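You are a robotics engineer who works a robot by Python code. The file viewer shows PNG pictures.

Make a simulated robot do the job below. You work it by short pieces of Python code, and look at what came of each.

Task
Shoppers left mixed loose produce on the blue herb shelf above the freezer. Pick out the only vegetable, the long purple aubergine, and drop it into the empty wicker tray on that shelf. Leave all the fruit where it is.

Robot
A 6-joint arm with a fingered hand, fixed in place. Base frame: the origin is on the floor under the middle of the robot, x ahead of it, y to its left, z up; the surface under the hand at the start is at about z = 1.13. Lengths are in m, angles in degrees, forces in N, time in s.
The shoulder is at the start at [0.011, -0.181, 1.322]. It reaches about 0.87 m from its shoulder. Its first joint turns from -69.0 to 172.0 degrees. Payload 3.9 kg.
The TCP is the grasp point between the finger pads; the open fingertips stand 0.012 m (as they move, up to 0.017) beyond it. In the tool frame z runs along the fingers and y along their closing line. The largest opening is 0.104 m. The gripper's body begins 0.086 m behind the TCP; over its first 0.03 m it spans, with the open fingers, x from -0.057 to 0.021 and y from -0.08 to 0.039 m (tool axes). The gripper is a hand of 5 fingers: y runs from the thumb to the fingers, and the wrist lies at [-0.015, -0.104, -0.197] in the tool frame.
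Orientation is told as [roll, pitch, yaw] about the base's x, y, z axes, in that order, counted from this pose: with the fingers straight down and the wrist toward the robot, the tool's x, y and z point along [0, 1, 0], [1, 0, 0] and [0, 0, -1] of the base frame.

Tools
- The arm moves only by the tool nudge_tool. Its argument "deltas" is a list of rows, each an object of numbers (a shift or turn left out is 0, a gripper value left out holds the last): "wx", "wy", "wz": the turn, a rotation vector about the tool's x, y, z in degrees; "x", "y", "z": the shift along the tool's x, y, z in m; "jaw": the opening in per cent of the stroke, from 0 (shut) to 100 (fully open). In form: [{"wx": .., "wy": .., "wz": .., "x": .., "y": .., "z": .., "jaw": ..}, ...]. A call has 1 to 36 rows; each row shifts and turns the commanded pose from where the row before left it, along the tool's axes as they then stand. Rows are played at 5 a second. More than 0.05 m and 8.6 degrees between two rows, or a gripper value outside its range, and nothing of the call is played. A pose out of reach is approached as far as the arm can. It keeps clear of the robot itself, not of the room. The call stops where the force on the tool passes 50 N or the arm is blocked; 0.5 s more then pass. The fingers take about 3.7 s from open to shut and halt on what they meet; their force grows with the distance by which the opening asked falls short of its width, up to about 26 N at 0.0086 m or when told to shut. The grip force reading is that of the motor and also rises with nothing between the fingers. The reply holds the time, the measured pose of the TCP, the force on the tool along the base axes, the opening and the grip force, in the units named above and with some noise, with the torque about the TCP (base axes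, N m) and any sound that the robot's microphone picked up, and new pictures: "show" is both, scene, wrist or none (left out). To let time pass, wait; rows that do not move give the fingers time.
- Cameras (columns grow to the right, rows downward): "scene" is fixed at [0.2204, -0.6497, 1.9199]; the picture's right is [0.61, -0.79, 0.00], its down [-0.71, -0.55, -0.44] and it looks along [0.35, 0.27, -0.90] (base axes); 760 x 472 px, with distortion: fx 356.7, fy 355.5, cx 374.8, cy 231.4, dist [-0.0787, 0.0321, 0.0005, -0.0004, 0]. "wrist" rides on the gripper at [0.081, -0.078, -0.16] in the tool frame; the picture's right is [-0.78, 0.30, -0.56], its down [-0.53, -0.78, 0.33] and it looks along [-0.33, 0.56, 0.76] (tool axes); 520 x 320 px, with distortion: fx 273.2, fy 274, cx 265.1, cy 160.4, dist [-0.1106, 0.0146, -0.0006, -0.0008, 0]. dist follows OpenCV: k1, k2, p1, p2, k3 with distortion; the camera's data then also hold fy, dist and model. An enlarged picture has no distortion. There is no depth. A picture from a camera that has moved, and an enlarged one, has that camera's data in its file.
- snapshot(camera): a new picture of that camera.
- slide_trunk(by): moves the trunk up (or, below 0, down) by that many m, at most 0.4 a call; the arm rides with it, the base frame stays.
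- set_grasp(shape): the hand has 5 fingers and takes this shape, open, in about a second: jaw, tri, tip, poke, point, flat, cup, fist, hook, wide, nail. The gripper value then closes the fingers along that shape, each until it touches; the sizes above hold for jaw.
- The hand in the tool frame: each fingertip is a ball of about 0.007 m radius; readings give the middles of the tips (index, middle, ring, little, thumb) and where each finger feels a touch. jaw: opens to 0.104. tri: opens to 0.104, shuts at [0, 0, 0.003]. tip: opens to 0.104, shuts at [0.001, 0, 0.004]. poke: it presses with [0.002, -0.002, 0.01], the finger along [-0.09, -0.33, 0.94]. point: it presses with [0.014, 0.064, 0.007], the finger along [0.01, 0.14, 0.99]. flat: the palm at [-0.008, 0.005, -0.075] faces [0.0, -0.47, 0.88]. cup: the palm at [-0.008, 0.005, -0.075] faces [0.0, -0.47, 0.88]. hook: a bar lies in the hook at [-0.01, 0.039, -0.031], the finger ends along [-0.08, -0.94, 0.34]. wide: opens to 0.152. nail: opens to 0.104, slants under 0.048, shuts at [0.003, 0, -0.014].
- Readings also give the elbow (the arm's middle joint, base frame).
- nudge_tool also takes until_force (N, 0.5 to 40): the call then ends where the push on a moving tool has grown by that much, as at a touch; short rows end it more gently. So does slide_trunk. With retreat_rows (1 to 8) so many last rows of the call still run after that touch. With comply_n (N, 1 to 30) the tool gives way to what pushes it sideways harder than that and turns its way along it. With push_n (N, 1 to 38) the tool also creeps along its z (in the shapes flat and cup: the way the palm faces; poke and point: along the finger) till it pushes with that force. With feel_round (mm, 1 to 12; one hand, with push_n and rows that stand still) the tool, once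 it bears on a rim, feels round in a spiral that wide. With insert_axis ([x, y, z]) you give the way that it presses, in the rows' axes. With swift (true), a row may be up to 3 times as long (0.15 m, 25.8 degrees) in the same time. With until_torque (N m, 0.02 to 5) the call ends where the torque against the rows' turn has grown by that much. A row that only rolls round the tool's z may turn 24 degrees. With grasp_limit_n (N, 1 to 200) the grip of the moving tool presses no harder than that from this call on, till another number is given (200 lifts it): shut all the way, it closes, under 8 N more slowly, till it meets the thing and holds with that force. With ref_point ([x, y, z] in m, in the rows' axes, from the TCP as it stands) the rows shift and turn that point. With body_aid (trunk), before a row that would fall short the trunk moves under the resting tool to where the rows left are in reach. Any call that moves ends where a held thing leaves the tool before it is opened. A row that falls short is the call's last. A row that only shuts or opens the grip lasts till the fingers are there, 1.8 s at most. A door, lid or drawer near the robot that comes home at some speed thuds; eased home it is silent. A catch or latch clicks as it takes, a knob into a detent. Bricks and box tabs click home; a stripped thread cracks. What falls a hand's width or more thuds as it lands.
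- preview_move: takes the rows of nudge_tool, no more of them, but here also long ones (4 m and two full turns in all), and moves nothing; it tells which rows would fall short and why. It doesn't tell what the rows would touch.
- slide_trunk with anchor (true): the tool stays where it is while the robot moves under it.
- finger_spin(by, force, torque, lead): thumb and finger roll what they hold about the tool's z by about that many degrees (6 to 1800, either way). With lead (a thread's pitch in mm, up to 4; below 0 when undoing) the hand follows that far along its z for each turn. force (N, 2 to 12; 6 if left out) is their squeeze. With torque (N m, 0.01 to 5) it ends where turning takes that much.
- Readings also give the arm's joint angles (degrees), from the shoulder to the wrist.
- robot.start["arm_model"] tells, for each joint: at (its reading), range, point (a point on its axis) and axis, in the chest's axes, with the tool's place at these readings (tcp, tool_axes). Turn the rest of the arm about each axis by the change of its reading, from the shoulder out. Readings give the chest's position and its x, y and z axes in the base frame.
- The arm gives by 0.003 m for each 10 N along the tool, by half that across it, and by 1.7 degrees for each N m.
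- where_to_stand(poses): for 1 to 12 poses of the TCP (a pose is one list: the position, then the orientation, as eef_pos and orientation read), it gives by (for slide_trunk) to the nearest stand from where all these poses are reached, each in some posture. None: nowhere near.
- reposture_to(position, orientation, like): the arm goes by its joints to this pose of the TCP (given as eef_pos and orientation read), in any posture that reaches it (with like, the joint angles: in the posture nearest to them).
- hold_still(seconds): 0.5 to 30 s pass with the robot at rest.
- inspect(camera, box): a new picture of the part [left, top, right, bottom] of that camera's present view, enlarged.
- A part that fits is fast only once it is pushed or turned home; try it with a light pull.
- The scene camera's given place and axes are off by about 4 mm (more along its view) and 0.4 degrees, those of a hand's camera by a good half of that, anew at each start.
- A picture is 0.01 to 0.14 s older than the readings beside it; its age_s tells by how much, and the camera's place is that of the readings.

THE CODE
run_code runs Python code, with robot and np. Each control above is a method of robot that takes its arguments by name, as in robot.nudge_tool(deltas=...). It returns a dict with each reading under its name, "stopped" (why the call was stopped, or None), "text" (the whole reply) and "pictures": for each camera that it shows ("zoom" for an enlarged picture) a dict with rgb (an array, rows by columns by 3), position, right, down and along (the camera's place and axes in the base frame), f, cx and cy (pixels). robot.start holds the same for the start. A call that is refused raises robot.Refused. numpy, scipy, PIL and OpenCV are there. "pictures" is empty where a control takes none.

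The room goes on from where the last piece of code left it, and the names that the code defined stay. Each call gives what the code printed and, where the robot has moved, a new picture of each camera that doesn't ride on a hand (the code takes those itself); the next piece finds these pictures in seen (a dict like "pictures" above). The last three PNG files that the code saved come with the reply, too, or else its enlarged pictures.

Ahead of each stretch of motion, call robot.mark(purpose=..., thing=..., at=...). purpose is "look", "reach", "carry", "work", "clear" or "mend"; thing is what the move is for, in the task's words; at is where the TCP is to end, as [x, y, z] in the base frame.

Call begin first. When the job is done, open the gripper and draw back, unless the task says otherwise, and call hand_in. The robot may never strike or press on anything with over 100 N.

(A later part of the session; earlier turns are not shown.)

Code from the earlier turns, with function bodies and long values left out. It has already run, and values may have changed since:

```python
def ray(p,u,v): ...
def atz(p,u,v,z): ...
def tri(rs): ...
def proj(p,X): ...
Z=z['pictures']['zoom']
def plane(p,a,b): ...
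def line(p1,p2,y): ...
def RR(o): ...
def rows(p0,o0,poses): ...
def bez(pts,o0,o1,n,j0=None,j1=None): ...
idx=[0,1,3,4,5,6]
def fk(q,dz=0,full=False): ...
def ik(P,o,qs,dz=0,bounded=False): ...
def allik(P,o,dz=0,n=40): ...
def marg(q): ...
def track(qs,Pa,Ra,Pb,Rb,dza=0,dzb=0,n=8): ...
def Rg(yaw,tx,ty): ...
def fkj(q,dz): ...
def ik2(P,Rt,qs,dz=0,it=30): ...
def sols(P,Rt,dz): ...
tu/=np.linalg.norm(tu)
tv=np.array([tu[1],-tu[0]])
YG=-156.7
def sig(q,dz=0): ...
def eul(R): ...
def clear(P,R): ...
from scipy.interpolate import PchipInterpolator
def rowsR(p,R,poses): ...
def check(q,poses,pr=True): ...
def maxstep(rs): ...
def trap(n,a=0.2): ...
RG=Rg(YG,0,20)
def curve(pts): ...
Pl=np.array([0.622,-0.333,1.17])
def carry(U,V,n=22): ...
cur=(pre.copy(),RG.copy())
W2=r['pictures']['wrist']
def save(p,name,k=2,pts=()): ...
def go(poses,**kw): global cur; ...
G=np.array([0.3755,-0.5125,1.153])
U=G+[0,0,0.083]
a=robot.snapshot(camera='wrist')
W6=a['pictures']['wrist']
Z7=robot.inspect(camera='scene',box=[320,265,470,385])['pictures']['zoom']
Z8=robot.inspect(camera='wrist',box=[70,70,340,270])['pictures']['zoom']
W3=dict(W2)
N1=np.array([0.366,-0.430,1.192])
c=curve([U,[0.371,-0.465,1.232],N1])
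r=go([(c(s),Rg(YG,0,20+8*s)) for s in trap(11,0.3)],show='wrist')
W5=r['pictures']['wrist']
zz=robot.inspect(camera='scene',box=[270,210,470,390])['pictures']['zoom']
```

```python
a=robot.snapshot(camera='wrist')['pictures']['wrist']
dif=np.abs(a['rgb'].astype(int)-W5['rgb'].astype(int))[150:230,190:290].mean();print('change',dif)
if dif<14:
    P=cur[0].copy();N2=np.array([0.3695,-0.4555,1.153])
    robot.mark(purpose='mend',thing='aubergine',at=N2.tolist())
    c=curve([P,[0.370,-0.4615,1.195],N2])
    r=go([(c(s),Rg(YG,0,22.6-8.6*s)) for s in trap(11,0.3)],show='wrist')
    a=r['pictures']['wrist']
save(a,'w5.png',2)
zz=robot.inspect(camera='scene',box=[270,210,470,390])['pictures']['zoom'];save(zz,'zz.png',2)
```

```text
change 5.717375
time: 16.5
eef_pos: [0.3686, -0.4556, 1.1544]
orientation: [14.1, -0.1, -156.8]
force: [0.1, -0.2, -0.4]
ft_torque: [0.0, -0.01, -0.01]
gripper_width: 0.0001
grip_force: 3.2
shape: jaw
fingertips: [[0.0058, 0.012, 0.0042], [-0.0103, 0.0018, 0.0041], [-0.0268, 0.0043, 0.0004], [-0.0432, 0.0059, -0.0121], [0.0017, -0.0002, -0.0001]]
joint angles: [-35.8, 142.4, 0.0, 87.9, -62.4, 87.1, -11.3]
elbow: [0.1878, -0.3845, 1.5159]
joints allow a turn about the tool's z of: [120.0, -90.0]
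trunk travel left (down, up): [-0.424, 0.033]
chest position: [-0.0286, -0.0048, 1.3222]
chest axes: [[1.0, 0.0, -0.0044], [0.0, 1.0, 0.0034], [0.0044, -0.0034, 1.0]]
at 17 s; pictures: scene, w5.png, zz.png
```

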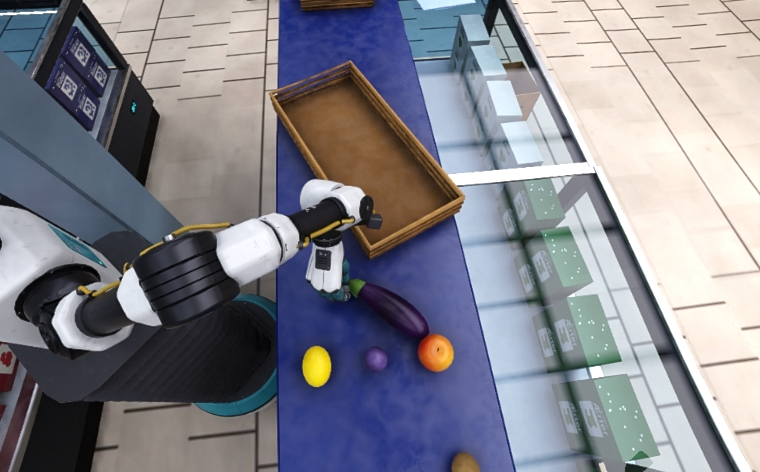

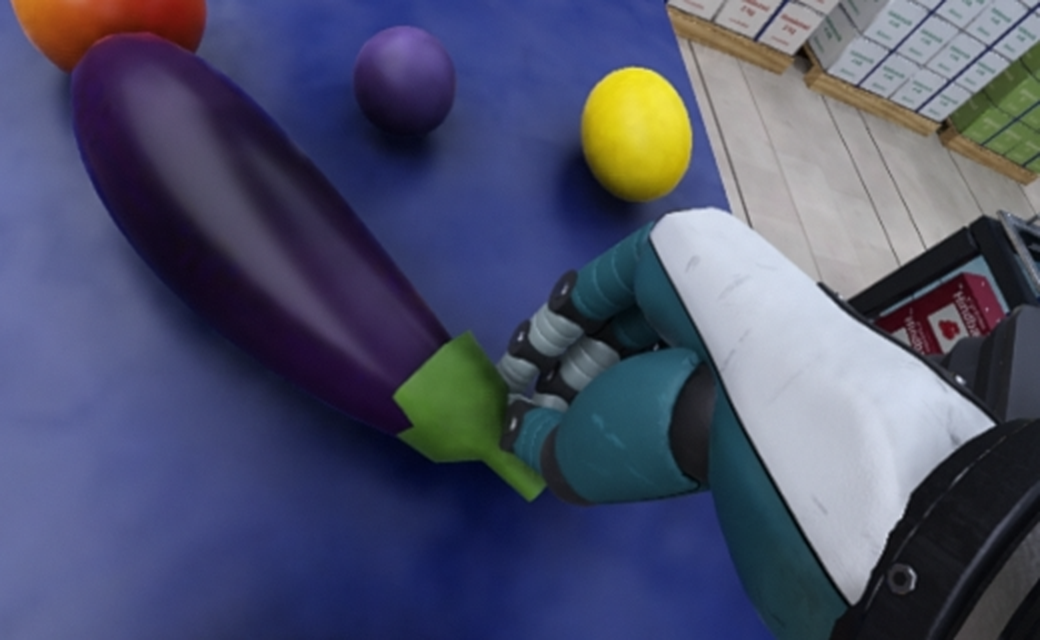

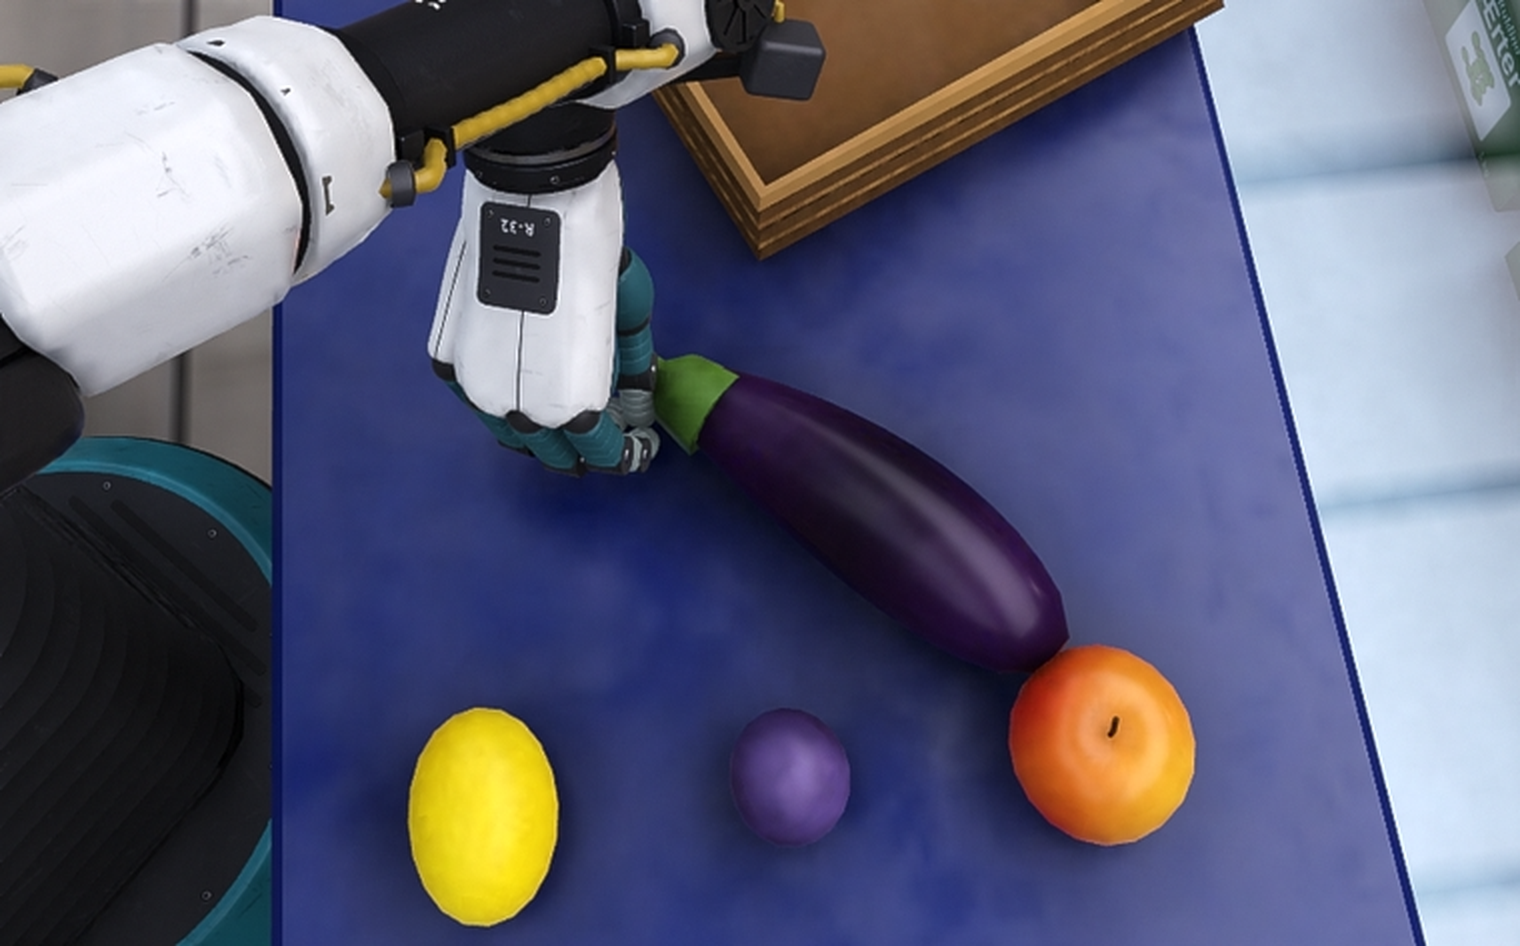

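```python
Z9=robot.inspect(camera='scene',box=[330,265,460,375])['pictures']['zoom'];save(Z9,'z9.png',2)
W9=robot.snapshot(camera='wrist')['pictures']['wrist'];save(W9,'w9.png',3)
```

```text
at 17 s; pictures: z9.png, w9.png
```

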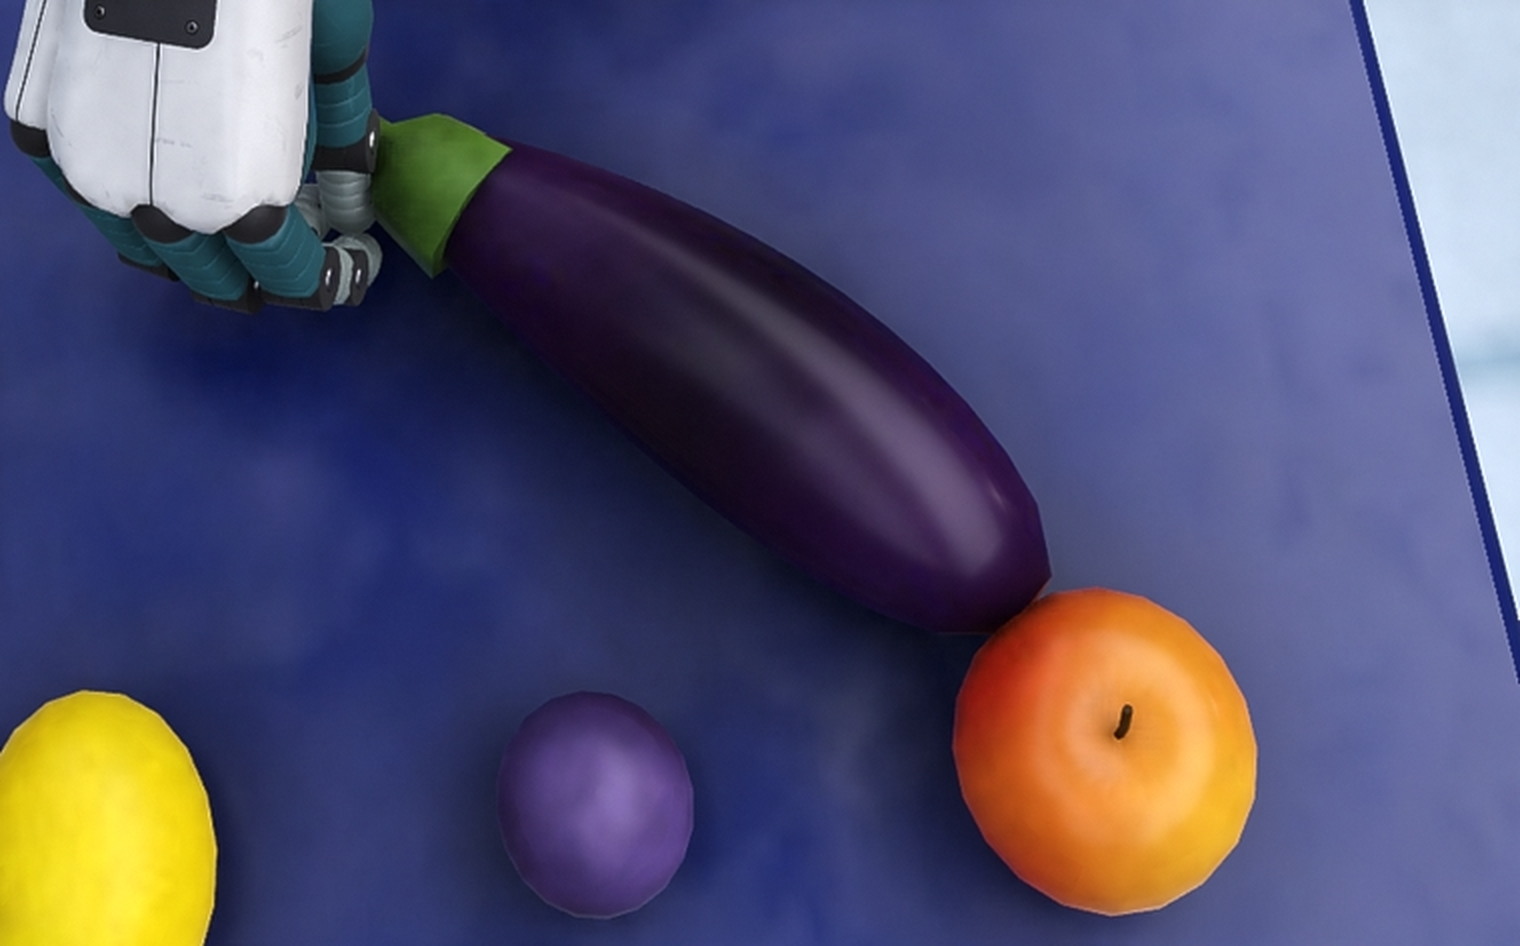

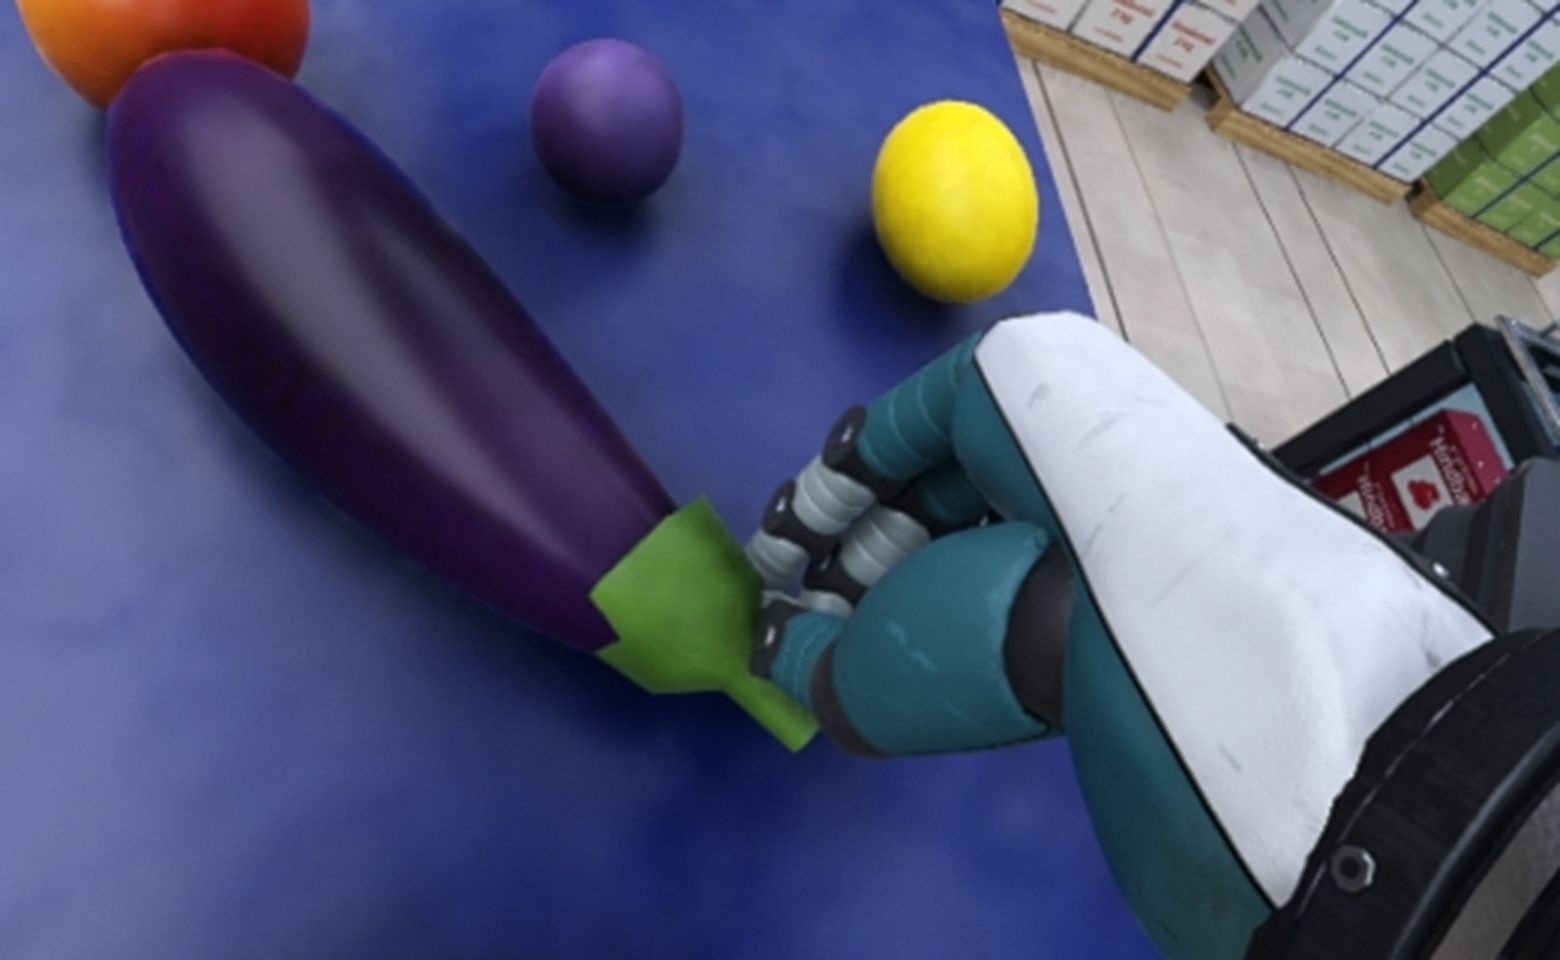

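```python
Pm=np.array(r['eef_pos']);Rm=RR(r['orientation'])
FT=Pm+np.array(r['fingertips'])@Rm.T
for f in FT[[0,1,4]]:print(f,proj(Z9,f)*2,proj(W9,f)*3)
up=np.array([(505,140),(600,167),(700,210),(780,253),(850,300),(920,358),(975,415),(1010,462),(1037,505),(1051,576)],float)
lo=np.array([(447,268),(500,318),(560,372),(640,445),(720,514),(800,570),(870,607),(935,632),(990,633)],float)
def dense(a): 
    t=np.r_[0,np.cumsum(np.linalg.norm(np.diff(a,axis=0),axis=1))];return PchipInterpolator(t,a)(np.linspace(0,t[-1],120))
UP=np.array([atz(Z9,u/2,v/2,1.162) for u,v in dense(up)]);LO=np.array([atz(Z9,u/2,v/2,1.162) for u,v in dense(lo)])
wa=np.array([(597,652),(500,606),(400,550),(300,475),(220,392),(160,310),(122,230),(108,160)],float)
wb=np.array([(676,506),(620,430),(560,355),(500,280),(440,212),(380,150),(320,98)],float)
WA=[ray(W9,u/3,v/3) for u,v in dense(wa)];WB=[ray(W9,u/3,v/3) for u,v in dense(wb)]
dist=lambda X,rs:min(np.linalg.norm(np.cross(X-o,d)) for o,d in rs)
for y in np.arange(-0.51,-0.65,-0.01):
    xa=np.interp(-y,-UP[:,1],UP[:,0]);xb=np.interp(-y,-LO[:,1],LO[:,0]);X=np.array([(xa+xb)/2,y,1.162])
    print(round(y,3),round(X[0],4),'r',round((xa-xb)/2*0.976,4),'wrist',round(dist(X,WA),4),round(dist(X,WB),4))
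print(UP[-1],LO[-1],atz(Z9,595/2,805/2,1.155),atz(Z9,1105/2,750/2,1.165))
print(tri([ray(Z9,512/2,150/2),ray(W9,589/3,596/3)]))
```

```text
[ 0.3602 -0.4664  1.1518] [361.6125 231.4406] [765.9284 580.7241]
[ 0.3634 -0.448   1.1479] [317.103  185.0629] [805.1477 648.6616]
[ 0.3694 -0.457   1.1549] [355.6421 179.8533] [773.0773 629.1426]
-0.51 0.3868 r 0.0235 wrist 0.0276 0.0181
-0.52 0.3877 r 0.0252 wrist 0.0301 0.0199
-0.53 0.3885 r 0.0267 wrist 0.0325 0.0214
-0.54 0.389 r 0.028 wrist 0.0345 0.0227
-0.55 0.3894 r 0.0292 wrist 0.0362 0.0239
-0.56 0.3896 r 0.0301 wrist 0.0374 0.0248
-0.57 0.3896 r 0.0308 wrist 0.0382 0.0252
-0.58 0.3894 r 0.0312 wrist 0.0386 0.0253
-0.59 0.3892 r 0.0311 wrist 0.0387 0.0252
-0.6 0.389 r 0.0305 wrist 0.038 0.0249
-0.61 0.3888 r 0.0295 wrist 0.0366 0.0242
-0.62 0.3886 r 0.0278 wrist 0.0338 0.0231
-0.63 0.3883 r 0.0253 wrist 0.0307 0.0222
-0.64 0.3877 r 0.0225 wrist 0.0288 0.0233
-0.65 0.3881 r 0.0166 wrist 0.0275 0.0271
[ 0.3953 -0.6593  1.162 ] [ 0.3749 -0.655   1.162 ] [ 0.2847 -0.6024  1.155 ] [ 0.3687 -0.6922  1.165 ]
(array([ 0.3992, -0.4877,  1.1656]), [np.float64(0.0010140610497403047), np.float64(0.001014061049740389)])
at 17 s; pictures: none, as the robot has not moved
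```

```python
for n,p,u in [('W2',W2,(698/3,394/3)),('W3',W3,(497/2,163/2)),('W6',W6,(698/3,400/3)),('W9',W9,(607/3,122/3))]:
    print(n,p['position'],atz(p,*u,1.15),atz(p,*u,1.155))
print('scene',atz(Z,382,340,1.15))
print('lemon',atz(W9,955/3,201/3,1.158),atz(Z,199,363,1.158),tri([ray(W9,955/3,201/3),ray(Z,199,363)]))
print('plum',tri([ray(W9,607/3,122/3),ray(Z,382,340)]))
for y in (-0.55,-0.58,-0.61):
    for zq in (1.158,1.162,1.166):
        xs=np.arange(0.37,0.40,0.0005);k=np.argmin([abs(dist(np.array([x,y,zq]),WA)-dist(np.array([x,y,zq]),WB)) for x in xs]);print(y,zq,round(xs[k],4),round(dist(np.array([xs[k],y,zq]),WA),4))
Za=robot.inspect(camera='wrist',box=[215,150,335,260])['pictures']['zoom'];save(Za,'za.png',3,FT)
Zb=robot.inspect(camera='scene',box=[300,255,390,315])['pictures']['zoom'];save(Zb,'zb.png',2,FT)
```

```text
W2 [ 0.4548 -0.4986  1.41  ] [ 0.2884 -0.6045  1.15  ] [ 0.2916 -0.6024  1.155 ]
W3 [ 0.4574 -0.5014  1.3314] [ 0.2875 -0.6073  1.15  ] [ 0.2922 -0.6043  1.155 ]
W6 [ 0.457  -0.4993  1.4142] [ 0.2898 -0.6051  1.15  ] [ 0.293  -0.6031  1.155 ]
W9 [ 0.4555 -0.46    1.3278] [ 0.2862 -0.607   1.15  ] [ 0.2909 -0.6029  1.155 ]
scene [ 0.2854 -0.602   1.15  ]
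lemon [ 0.203  -0.5174  1.158 ] [ 0.2004 -0.5168  1.158 ] (array([ 0.2006, -0.5172,  1.1567]), [np.float64(0.0007147427252413955), np.float64(0.0007147427252412438)])
plum (array([ 0.2866, -0.6037,  1.1519]), [np.float64(0.0021609549130756117), np.float64(0.0021609549130754318)])
-0.55 1.158 0.3945 0.0303
-0.55 1.162 0.396 0.0299
-0.55 1.166 0.3975 0.0294
-0.58 1.158 0.395 0.0324
-0.58 1.162 0.3965 0.0316
-0.58 1.166 0.398 0.0308
-0.61 1.158 0.3945 0.0311
-0.61 1.162 0.3955 0.0302
-0.61 1.166 0.397 0.0284
at 17 s; pictures: za.png, zb.png
```

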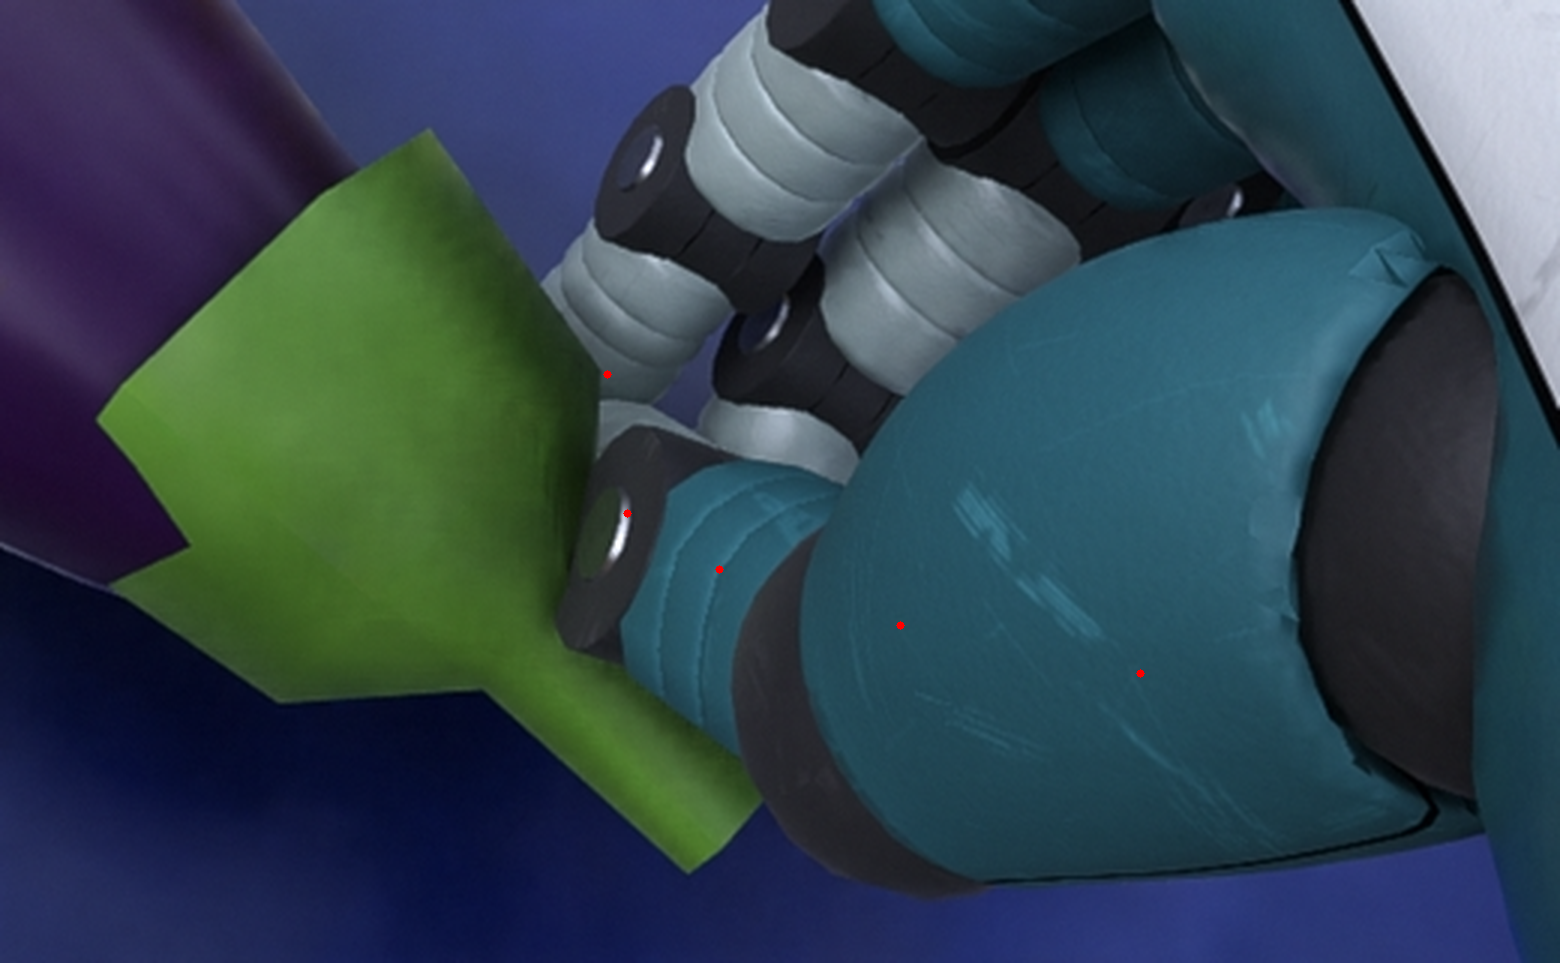

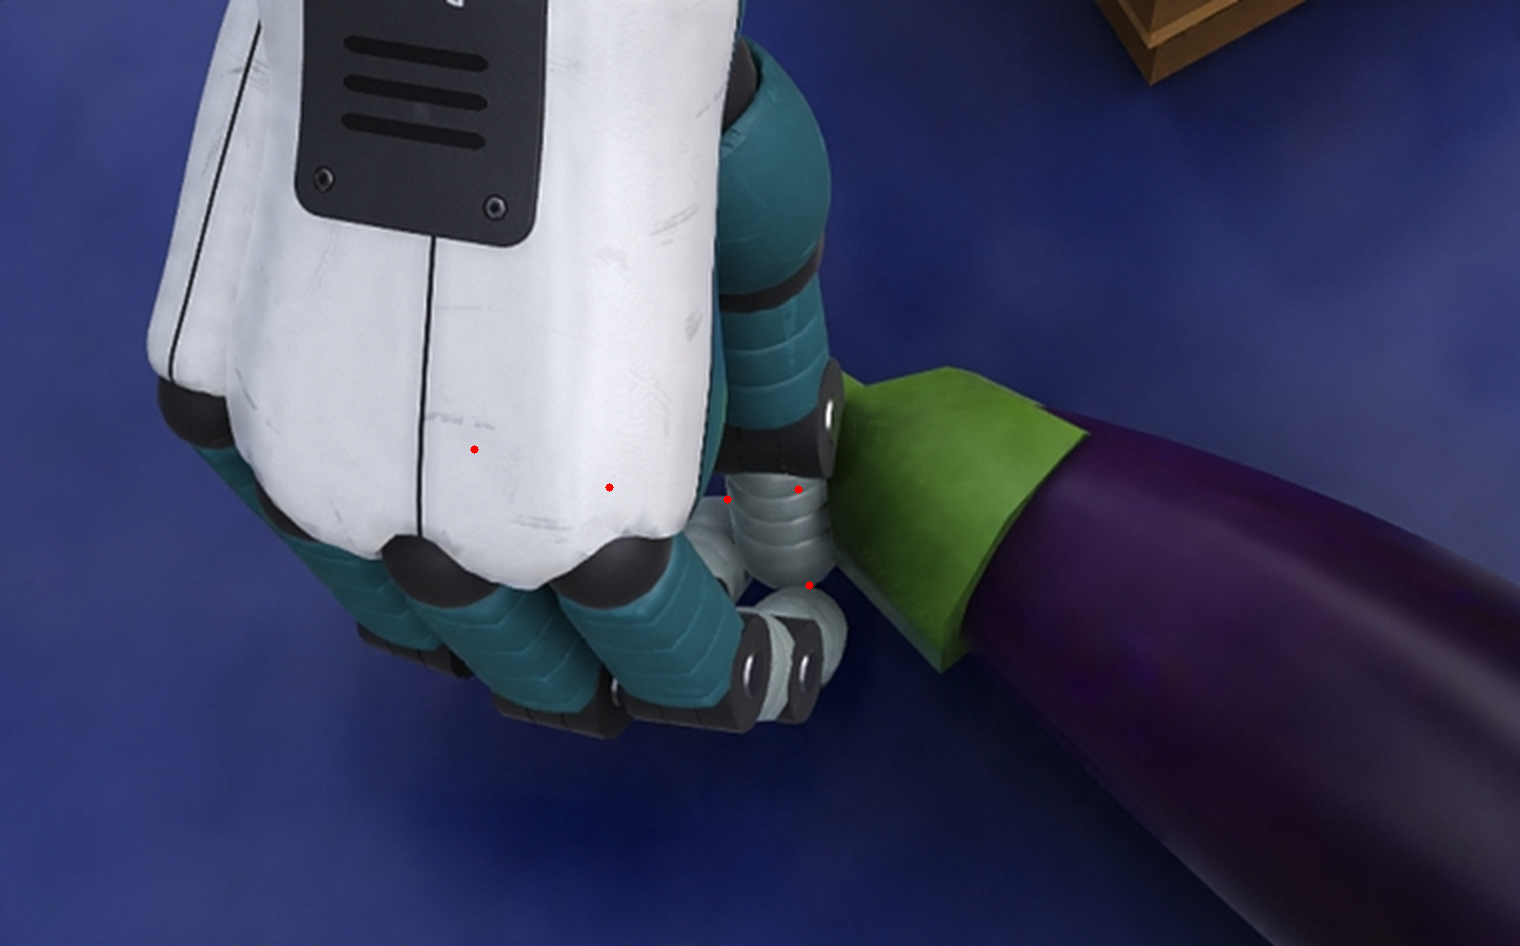

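```python
TC=np.array([0.6855,-0.2364])+[0.005,0.003]
Y2=-180.5;G2=np.array([0.396,-0.575,1.1595]);RG2=Rg(Y2,0,10)
ys=np.array([-0.431,-0.47,-0.488,-0.508,-0.538,-0.558,-0.578,-0.598,-0.618,-0.638,-0.648]);AR=np.array([0.006,0.016,0.02,0.0235,0.028,0.030,0.0312,0.0305,0.0278,0.021,0.01])
AC2=np.c_[np.r_[0.385,0.389,0.391,0.393,[0.3955]*7],ys,[1.161]*11];AT=(AC2-G2)@RG2
qn=np.array(r['joint angles']);qG2,e=ik2(G2,RG2,qn);print(qG2,e,ik2(G2+[0,0,0.08],RG2,qG2))
for yaw in (-45,-40,-35):
  for tx in (5,10):
    for ty in (24,27,30):
      R=Rg(yaw,tx,ty);best=[]
      for s in np.arange(-0.14,-0.07,0.004):
        for l in np.arange(-0.05,0.02,0.005):
          P=np.r_[TC+s*tu+l*tv,1.185];c_=clear(P,R)
          if c_<0.015:continue
          q,e=ik2(P,R,[-44,146,0,78,-20,20,-150]);best.append((marg(q),P,c_,q))
      b=max(best,key=lambda b:b[0]);qb,_=ik2(b[1]+[0,0,0.075],R,b[3])
      print(yaw,tx,ty,b[1],round(b[2],3),b[3][idx].round(),qb[idx].round(),'stem low',((AT@R.T)[:,2]-AR).min().round(3))
```

```text
[-56.4042 136.6053   0.      41.9517 -49.3753 102.7474 -27.5474] 2.457061059891551e-06 (array([-50.5479, 138.5389,   0.    ,  36.3512, -52.867 , 112.0931,
       -33.0058]), np.float64(2.5261022706405172e-06))
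-45 5 24 [ 0.6096 -0.3307  1.185 ] 0.015 [ -39.  148.   81.  -44.   20. -119.] [ -33.  149.   79.  -38.   29. -125.] stem low -0.041
-45 5 27 [ 0.6096 -0.3307  1.185 ] 0.015 [ -39.  147.   83.  -44.   17. -118.] [ -32.  148.   80.  -38.   26. -125.] stem low -0.048
-45 5 30 [ 0.6082 -0.3344  1.185 ] 0.015 [ -38.  144.   84.  -44.   15. -118.] [ -31.  145.   82.  -38.   24. -124.] stem low -0.055
-45 10 24 [ 0.6096 -0.3307  1.185 ] 0.015 [ -41.  147.   79.  -33.   24. -129.] [ -34.  149.   75.  -29.   34. -132.] stem low -0.041
-45 10 27 [ 0.6096 -0.3307  1.185 ] 0.016 [ -40.  146.   80.  -32.   21. -129.] [ -33.  147.   77.  -29.   31. -131.] stem low -0.048
-45 10 30 [ 0.6082 -0.3344  1.185 ] 0.016 [ -40.  143.   82.  -32.   19. -130.] [ -33.  145.   79.  -29.   28. -131.] stem low -0.055
-40 5 24 [ 0.6157 -0.3287  1.185 ] 0.015 [ -41.  147.   80.  -34.   19. -133.] [ -34.  148.   77.  -30.   28. -137.] stem low -0.041
-40 5 27 [ 0.6157 -0.3287  1.185 ] 0.017 [ -40.  145.   82.  -32.   16. -135.] [ -33.  147.   79.  -29.   25. -137.] stem low -0.048
-40 5 30 [ 0.6143 -0.3325  1.185 ] 0.016 [ -40.  143.   83.  -30.   13. -137.] [ -33.  144.   80.  -28.   23. -138.] stem low -0.055
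-40 10 24 [ 0.6157 -0.3287  1.185 ] 0.016 [ -42.  147.   77.  -24.   24. -141.] [ -36.  148.   74.  -23.   34. -142.] stem low -0.041
-40 10 27 [ 0.6157 -0.3287  1.185 ] 0.019 [ -42.  145.   79.  -22.   21. -143.] [ -35.  147.   75.  -22.   31. -142.] stem low -0.048
-40 10 30 [ 0.6143 -0.3325  1.185 ] 0.017 [ -41.  143.   81.  -20.   19. -145.] [ -34.  145.   77.  -21.   29. -143.] stem low -0.055
-35 5 24 [ 0.6172 -0.325   1.185 ] 0.017 [ -41.  146.   80.  -25.   18. -147.] [ -35.  148.   77.  -24.   28. -147.] stem low -0.041
-35 5 27 [ 0.6172 -0.325   1.185 ] 0.018 [ -41.  144.   82.  -21.   15. -150.] [ -34.  146.   79.  -22.   25. -149.] stem low -0.048
-35 5 30 [ 0.6157 -0.3287  1.185 ] 0.017 [ -41.  142.   84.  -16.   13. -155.] [ -34.  143.   80.  -20.   23. -151.] stem low -0.055
-35 10 24 [ 0.6172 -0.325   1.185 ] 0.018 [ -43.  146.   77.  -17.   24. -153.] [ -37.  148.   73.  -17.   34. -151.] stem low -0.041
-35 10 27 [ 0.6157 -0.3287  1.185 ] 0.016 [ -42.  144.   79.  -14.   22. -156.] [ -36.  146.   75.  -16.   32. -152.] stem low -0.048
-35 10 30 [ 0.6157 -0.3287  1.185 ] 0.018 [ -42.  142.   81.  -10.   19. -159.] [ -35.  144.   76.  -14.   30. -154.] stem low -0.055
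at 17 s; pictures: none, as the robot has not moved
```

```python
RG2=Rg(Y2,0,13);pre2=G2+[0,0,0.058];Rpre2=Rg(Y2,2,13)
P=cur[0].copy()
poses=[(P+[-0.002,0,0.006],cur[1],None),(P+[-0.005,0,0.02],cur[1],None),(P+[-0.006,0,0.038],cur[1],None)]
c=curve([poses[-1][0],[0.364,-0.458,1.235],[0.39,-0.53,1.235],[0.396,-0.572,1.232],pre2])
n=16
for k in range(1,n+1):
    t=k/n;s=1-(1-t)**1.6;so=t*t*(3-2*t)
    poses.append((c(s),Rg(YG+(Y2-YG)*so,2*so,14-so),min(88,5.5*k)))
check(qn,poses[::3]+poses[-1:])
pv=robot.preview_move(deltas=rowsR(cur[0],cur[1],poses+[(G2,RG2)]))['text'];print(pv)
if 'every row' in pv:
    robot.mark(purpose='mend',thing='aubergine',at=G2.tolist())
    r=go(poses,show='wrist');Wa=r['pictures']['wrist'];save(Wa,'wa.png',3,AC2)
    zz=robot.inspect(camera='scene',box=[270,210,470,390])['pictures']['zoom'];save(zz,'zz.png',2)
```

```text
1 [ 0.368 -0.456  1.159] [  14.    0. -157.] [-35. 142.  88. -63.  88. -12.] m 5.4 s -0.37 
2 [ 0.365 -0.459  1.205] [  14.    0. -157.] [-29. 141.  87. -63.  93. -15.] m 5.5 s -0.38 
3 [ 0.375 -0.49   1.225] [  14.    0. -160.] [-30. 140.  78. -63.  97. -20.] m 6.8 s -0.35 
4 [ 0.384 -0.522  1.231] [  14.    1. -166.] [-35. 139.  67. -61. 101. -23.] m 8.0 s -0.32 
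5 [ 0.391 -0.549  1.23 ] [  13.    1. -173.] [-40. 138.  56. -59. 103. -25.] m 8.7 s -0.27 
6 [ 0.395 -0.568  1.225] [  13.    2. -178.] [-46. 138.  47. -56. 105. -26.] m 9.2 s -0.23 
7 [ 0.396 -0.575  1.218] [ 13.   2. 180.] [-48. 137.  44. -54. 106. -26.] m 9.1 s -0.22 
8 [ 0.396 -0.575  1.218] [ 13.   2. 180.] [-48. 137.  44. -54. 106. -26.] m 9.1 s -0.22 
every row is in reach
fingertips at the last pose, as now bent (base frame): [[0.384, -0.582, 1.157], [0.394, -0.566, 1.153], [0.392, -0.549, 1.154], [0.39, -0.531, 1.162], [0.397, -0.577, 1.159]]
time: 20.8
eef_pos: [0.3959, -0.5759, 1.2182]
orientation: [12.8, 1.8, 179.5]
force: [0.0, -0.6, 0.4]
ft_torque: [0.03, 0.02, 0.02]
gripper_width: 0.0907
grip_force: 0.1
shape: jaw
fingertips: [[0.0066, 0.053, 0.0033], [-0.0104, 0.0525, 0.0038], [-0.0263, 0.0527, -0.0002], [-0.0438, 0.0499, -0.0148], [-0.0015, -0.0543, 0.0028]]
joint angles: [-47.7, 137.8, 0.0, 44.6, -54.1, 106.4, -25.6]
elbow: [0.2123, -0.4047, 1.4647]
joints allow a turn about the tool's z of: [140.0, -110.0]
trunk travel left (down, up): [-0.424, 0.033]
chest position: [-0.0277, -0.0056, 1.3219]
chest axes: [[1.0, 0.0, -0.0048], [0.0, 1.0, 0.0041], [0.0048, -0.0041, 1.0]]
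at 21 s; pictures: scene, wa.png, zz.png
```

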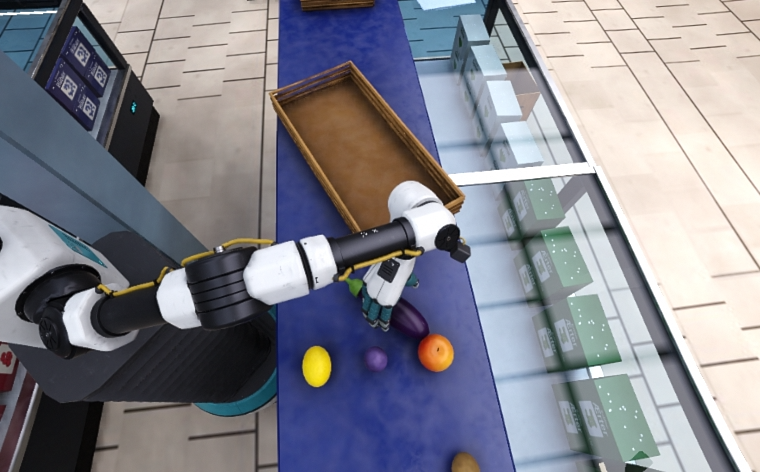

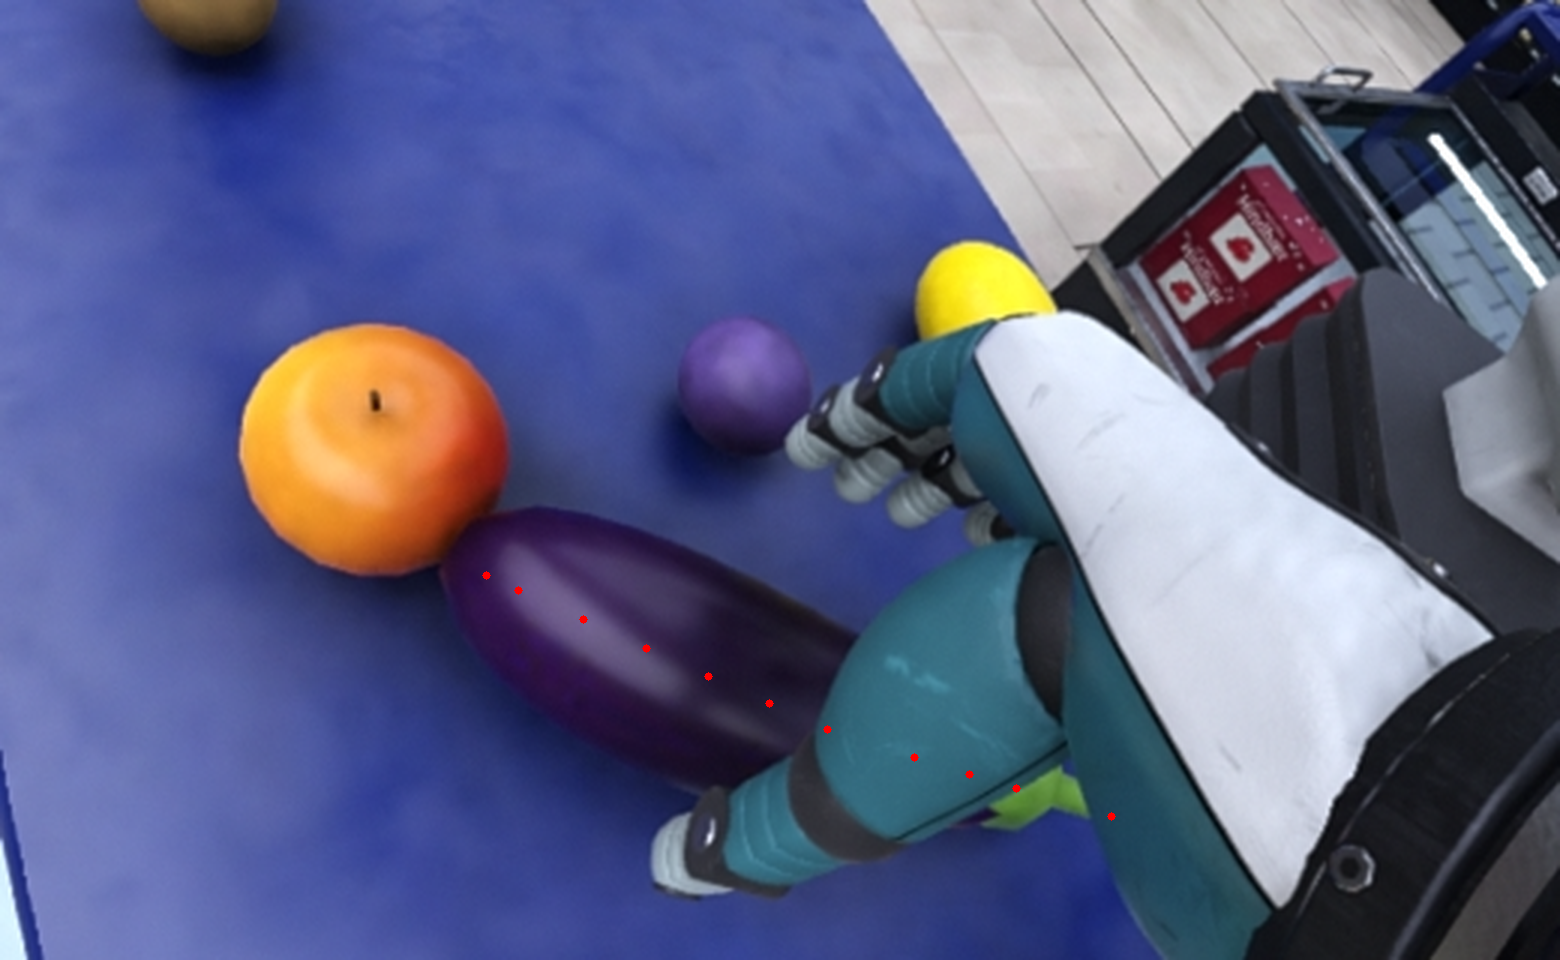

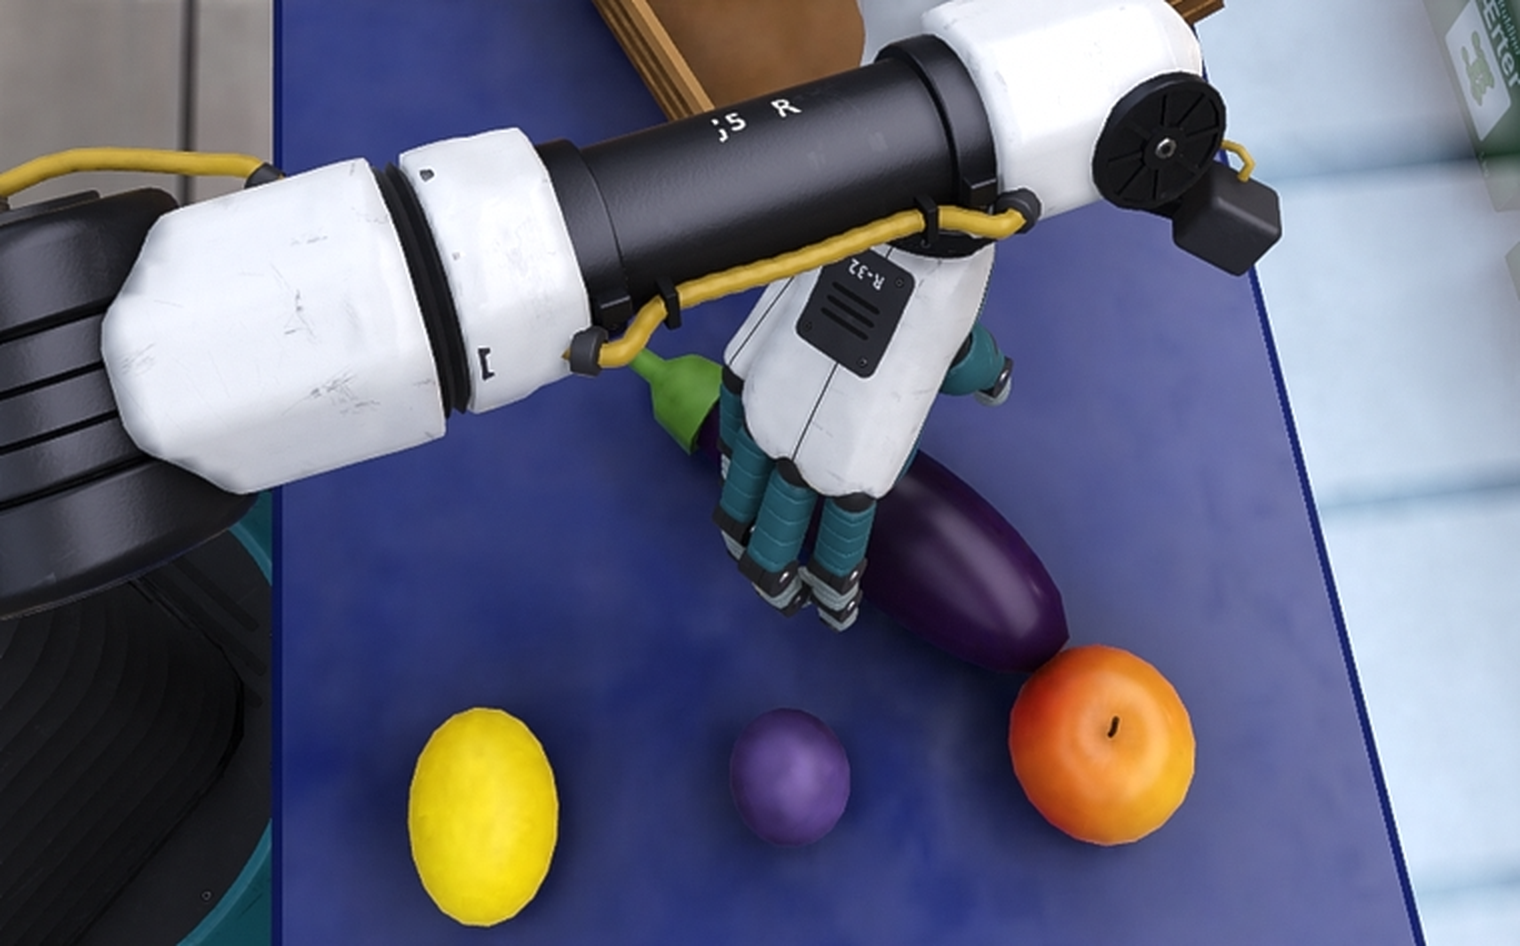

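```python
G2=np.array([0.3947,-0.575,1.161])
robot.mark(purpose='mend',thing='aubergine',at=G2.tolist())
r=go([(pre2+(G2-pre2)*s,Rg(Y2,2*(1-s),13)) for s in trap(6,0.35)]+[(G2,RG2,0)]*2,grasp_limit_n=15,show='wrist')
Wb=r['pictures']['wrist'];save(Wb,'wb.png',2,AC2)
zz=robot.inspect(camera='scene',box=[270,210,470,390])['pictures']['zoom'];save(zz,'zz.png',2)
```

```text
time: 24.5
eef_pos: [0.3949, -0.5756, 1.1593]
orientation: [13.0, 0.2, 179.5]
force: [1.4, 0.2, 0.6]
mean force: [0.47, -0.06, -0.36]
ft_torque: [-0.03, 0.03, 0.03]
gripper_width: 0.0498
grip_force: 14.5
shape: jaw
fingertips: [[0.0067, 0.0331, 0.0037], [-0.0103, 0.0313, 0.0033], [-0.0273, 0.0317, -0.0002], [-0.0423, 0.0399, -0.0121], [-0.0002, -0.0327, 0.0027]]
touch: [[0.0072, 0.0285, 0.0041], [-0.0103, 0.0272, 0.0039], [-0.0276, 0.0244, 0.0001], -, [0.0003, -0.0279, 0.0034]]
joint angles: [-53.8, 137.0, 0.0, 46.3, -52.0, 101.2, -23.1]
elbow: [0.2223, -0.4047, 1.4383]
joints allow a turn about the tool's z of: [130.0, -110.0]
trunk travel left (down, up): [-0.424, 0.033]
chest position: [-0.0275, -0.0055, 1.3219]
chest axes: [[1.0, 0.0001, -0.0049], [-0.0001, 1.0, 0.004], [0.0049, -0.004, 1.0]]
at 25 s; pictures: scene, wb.png, zz.png
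```

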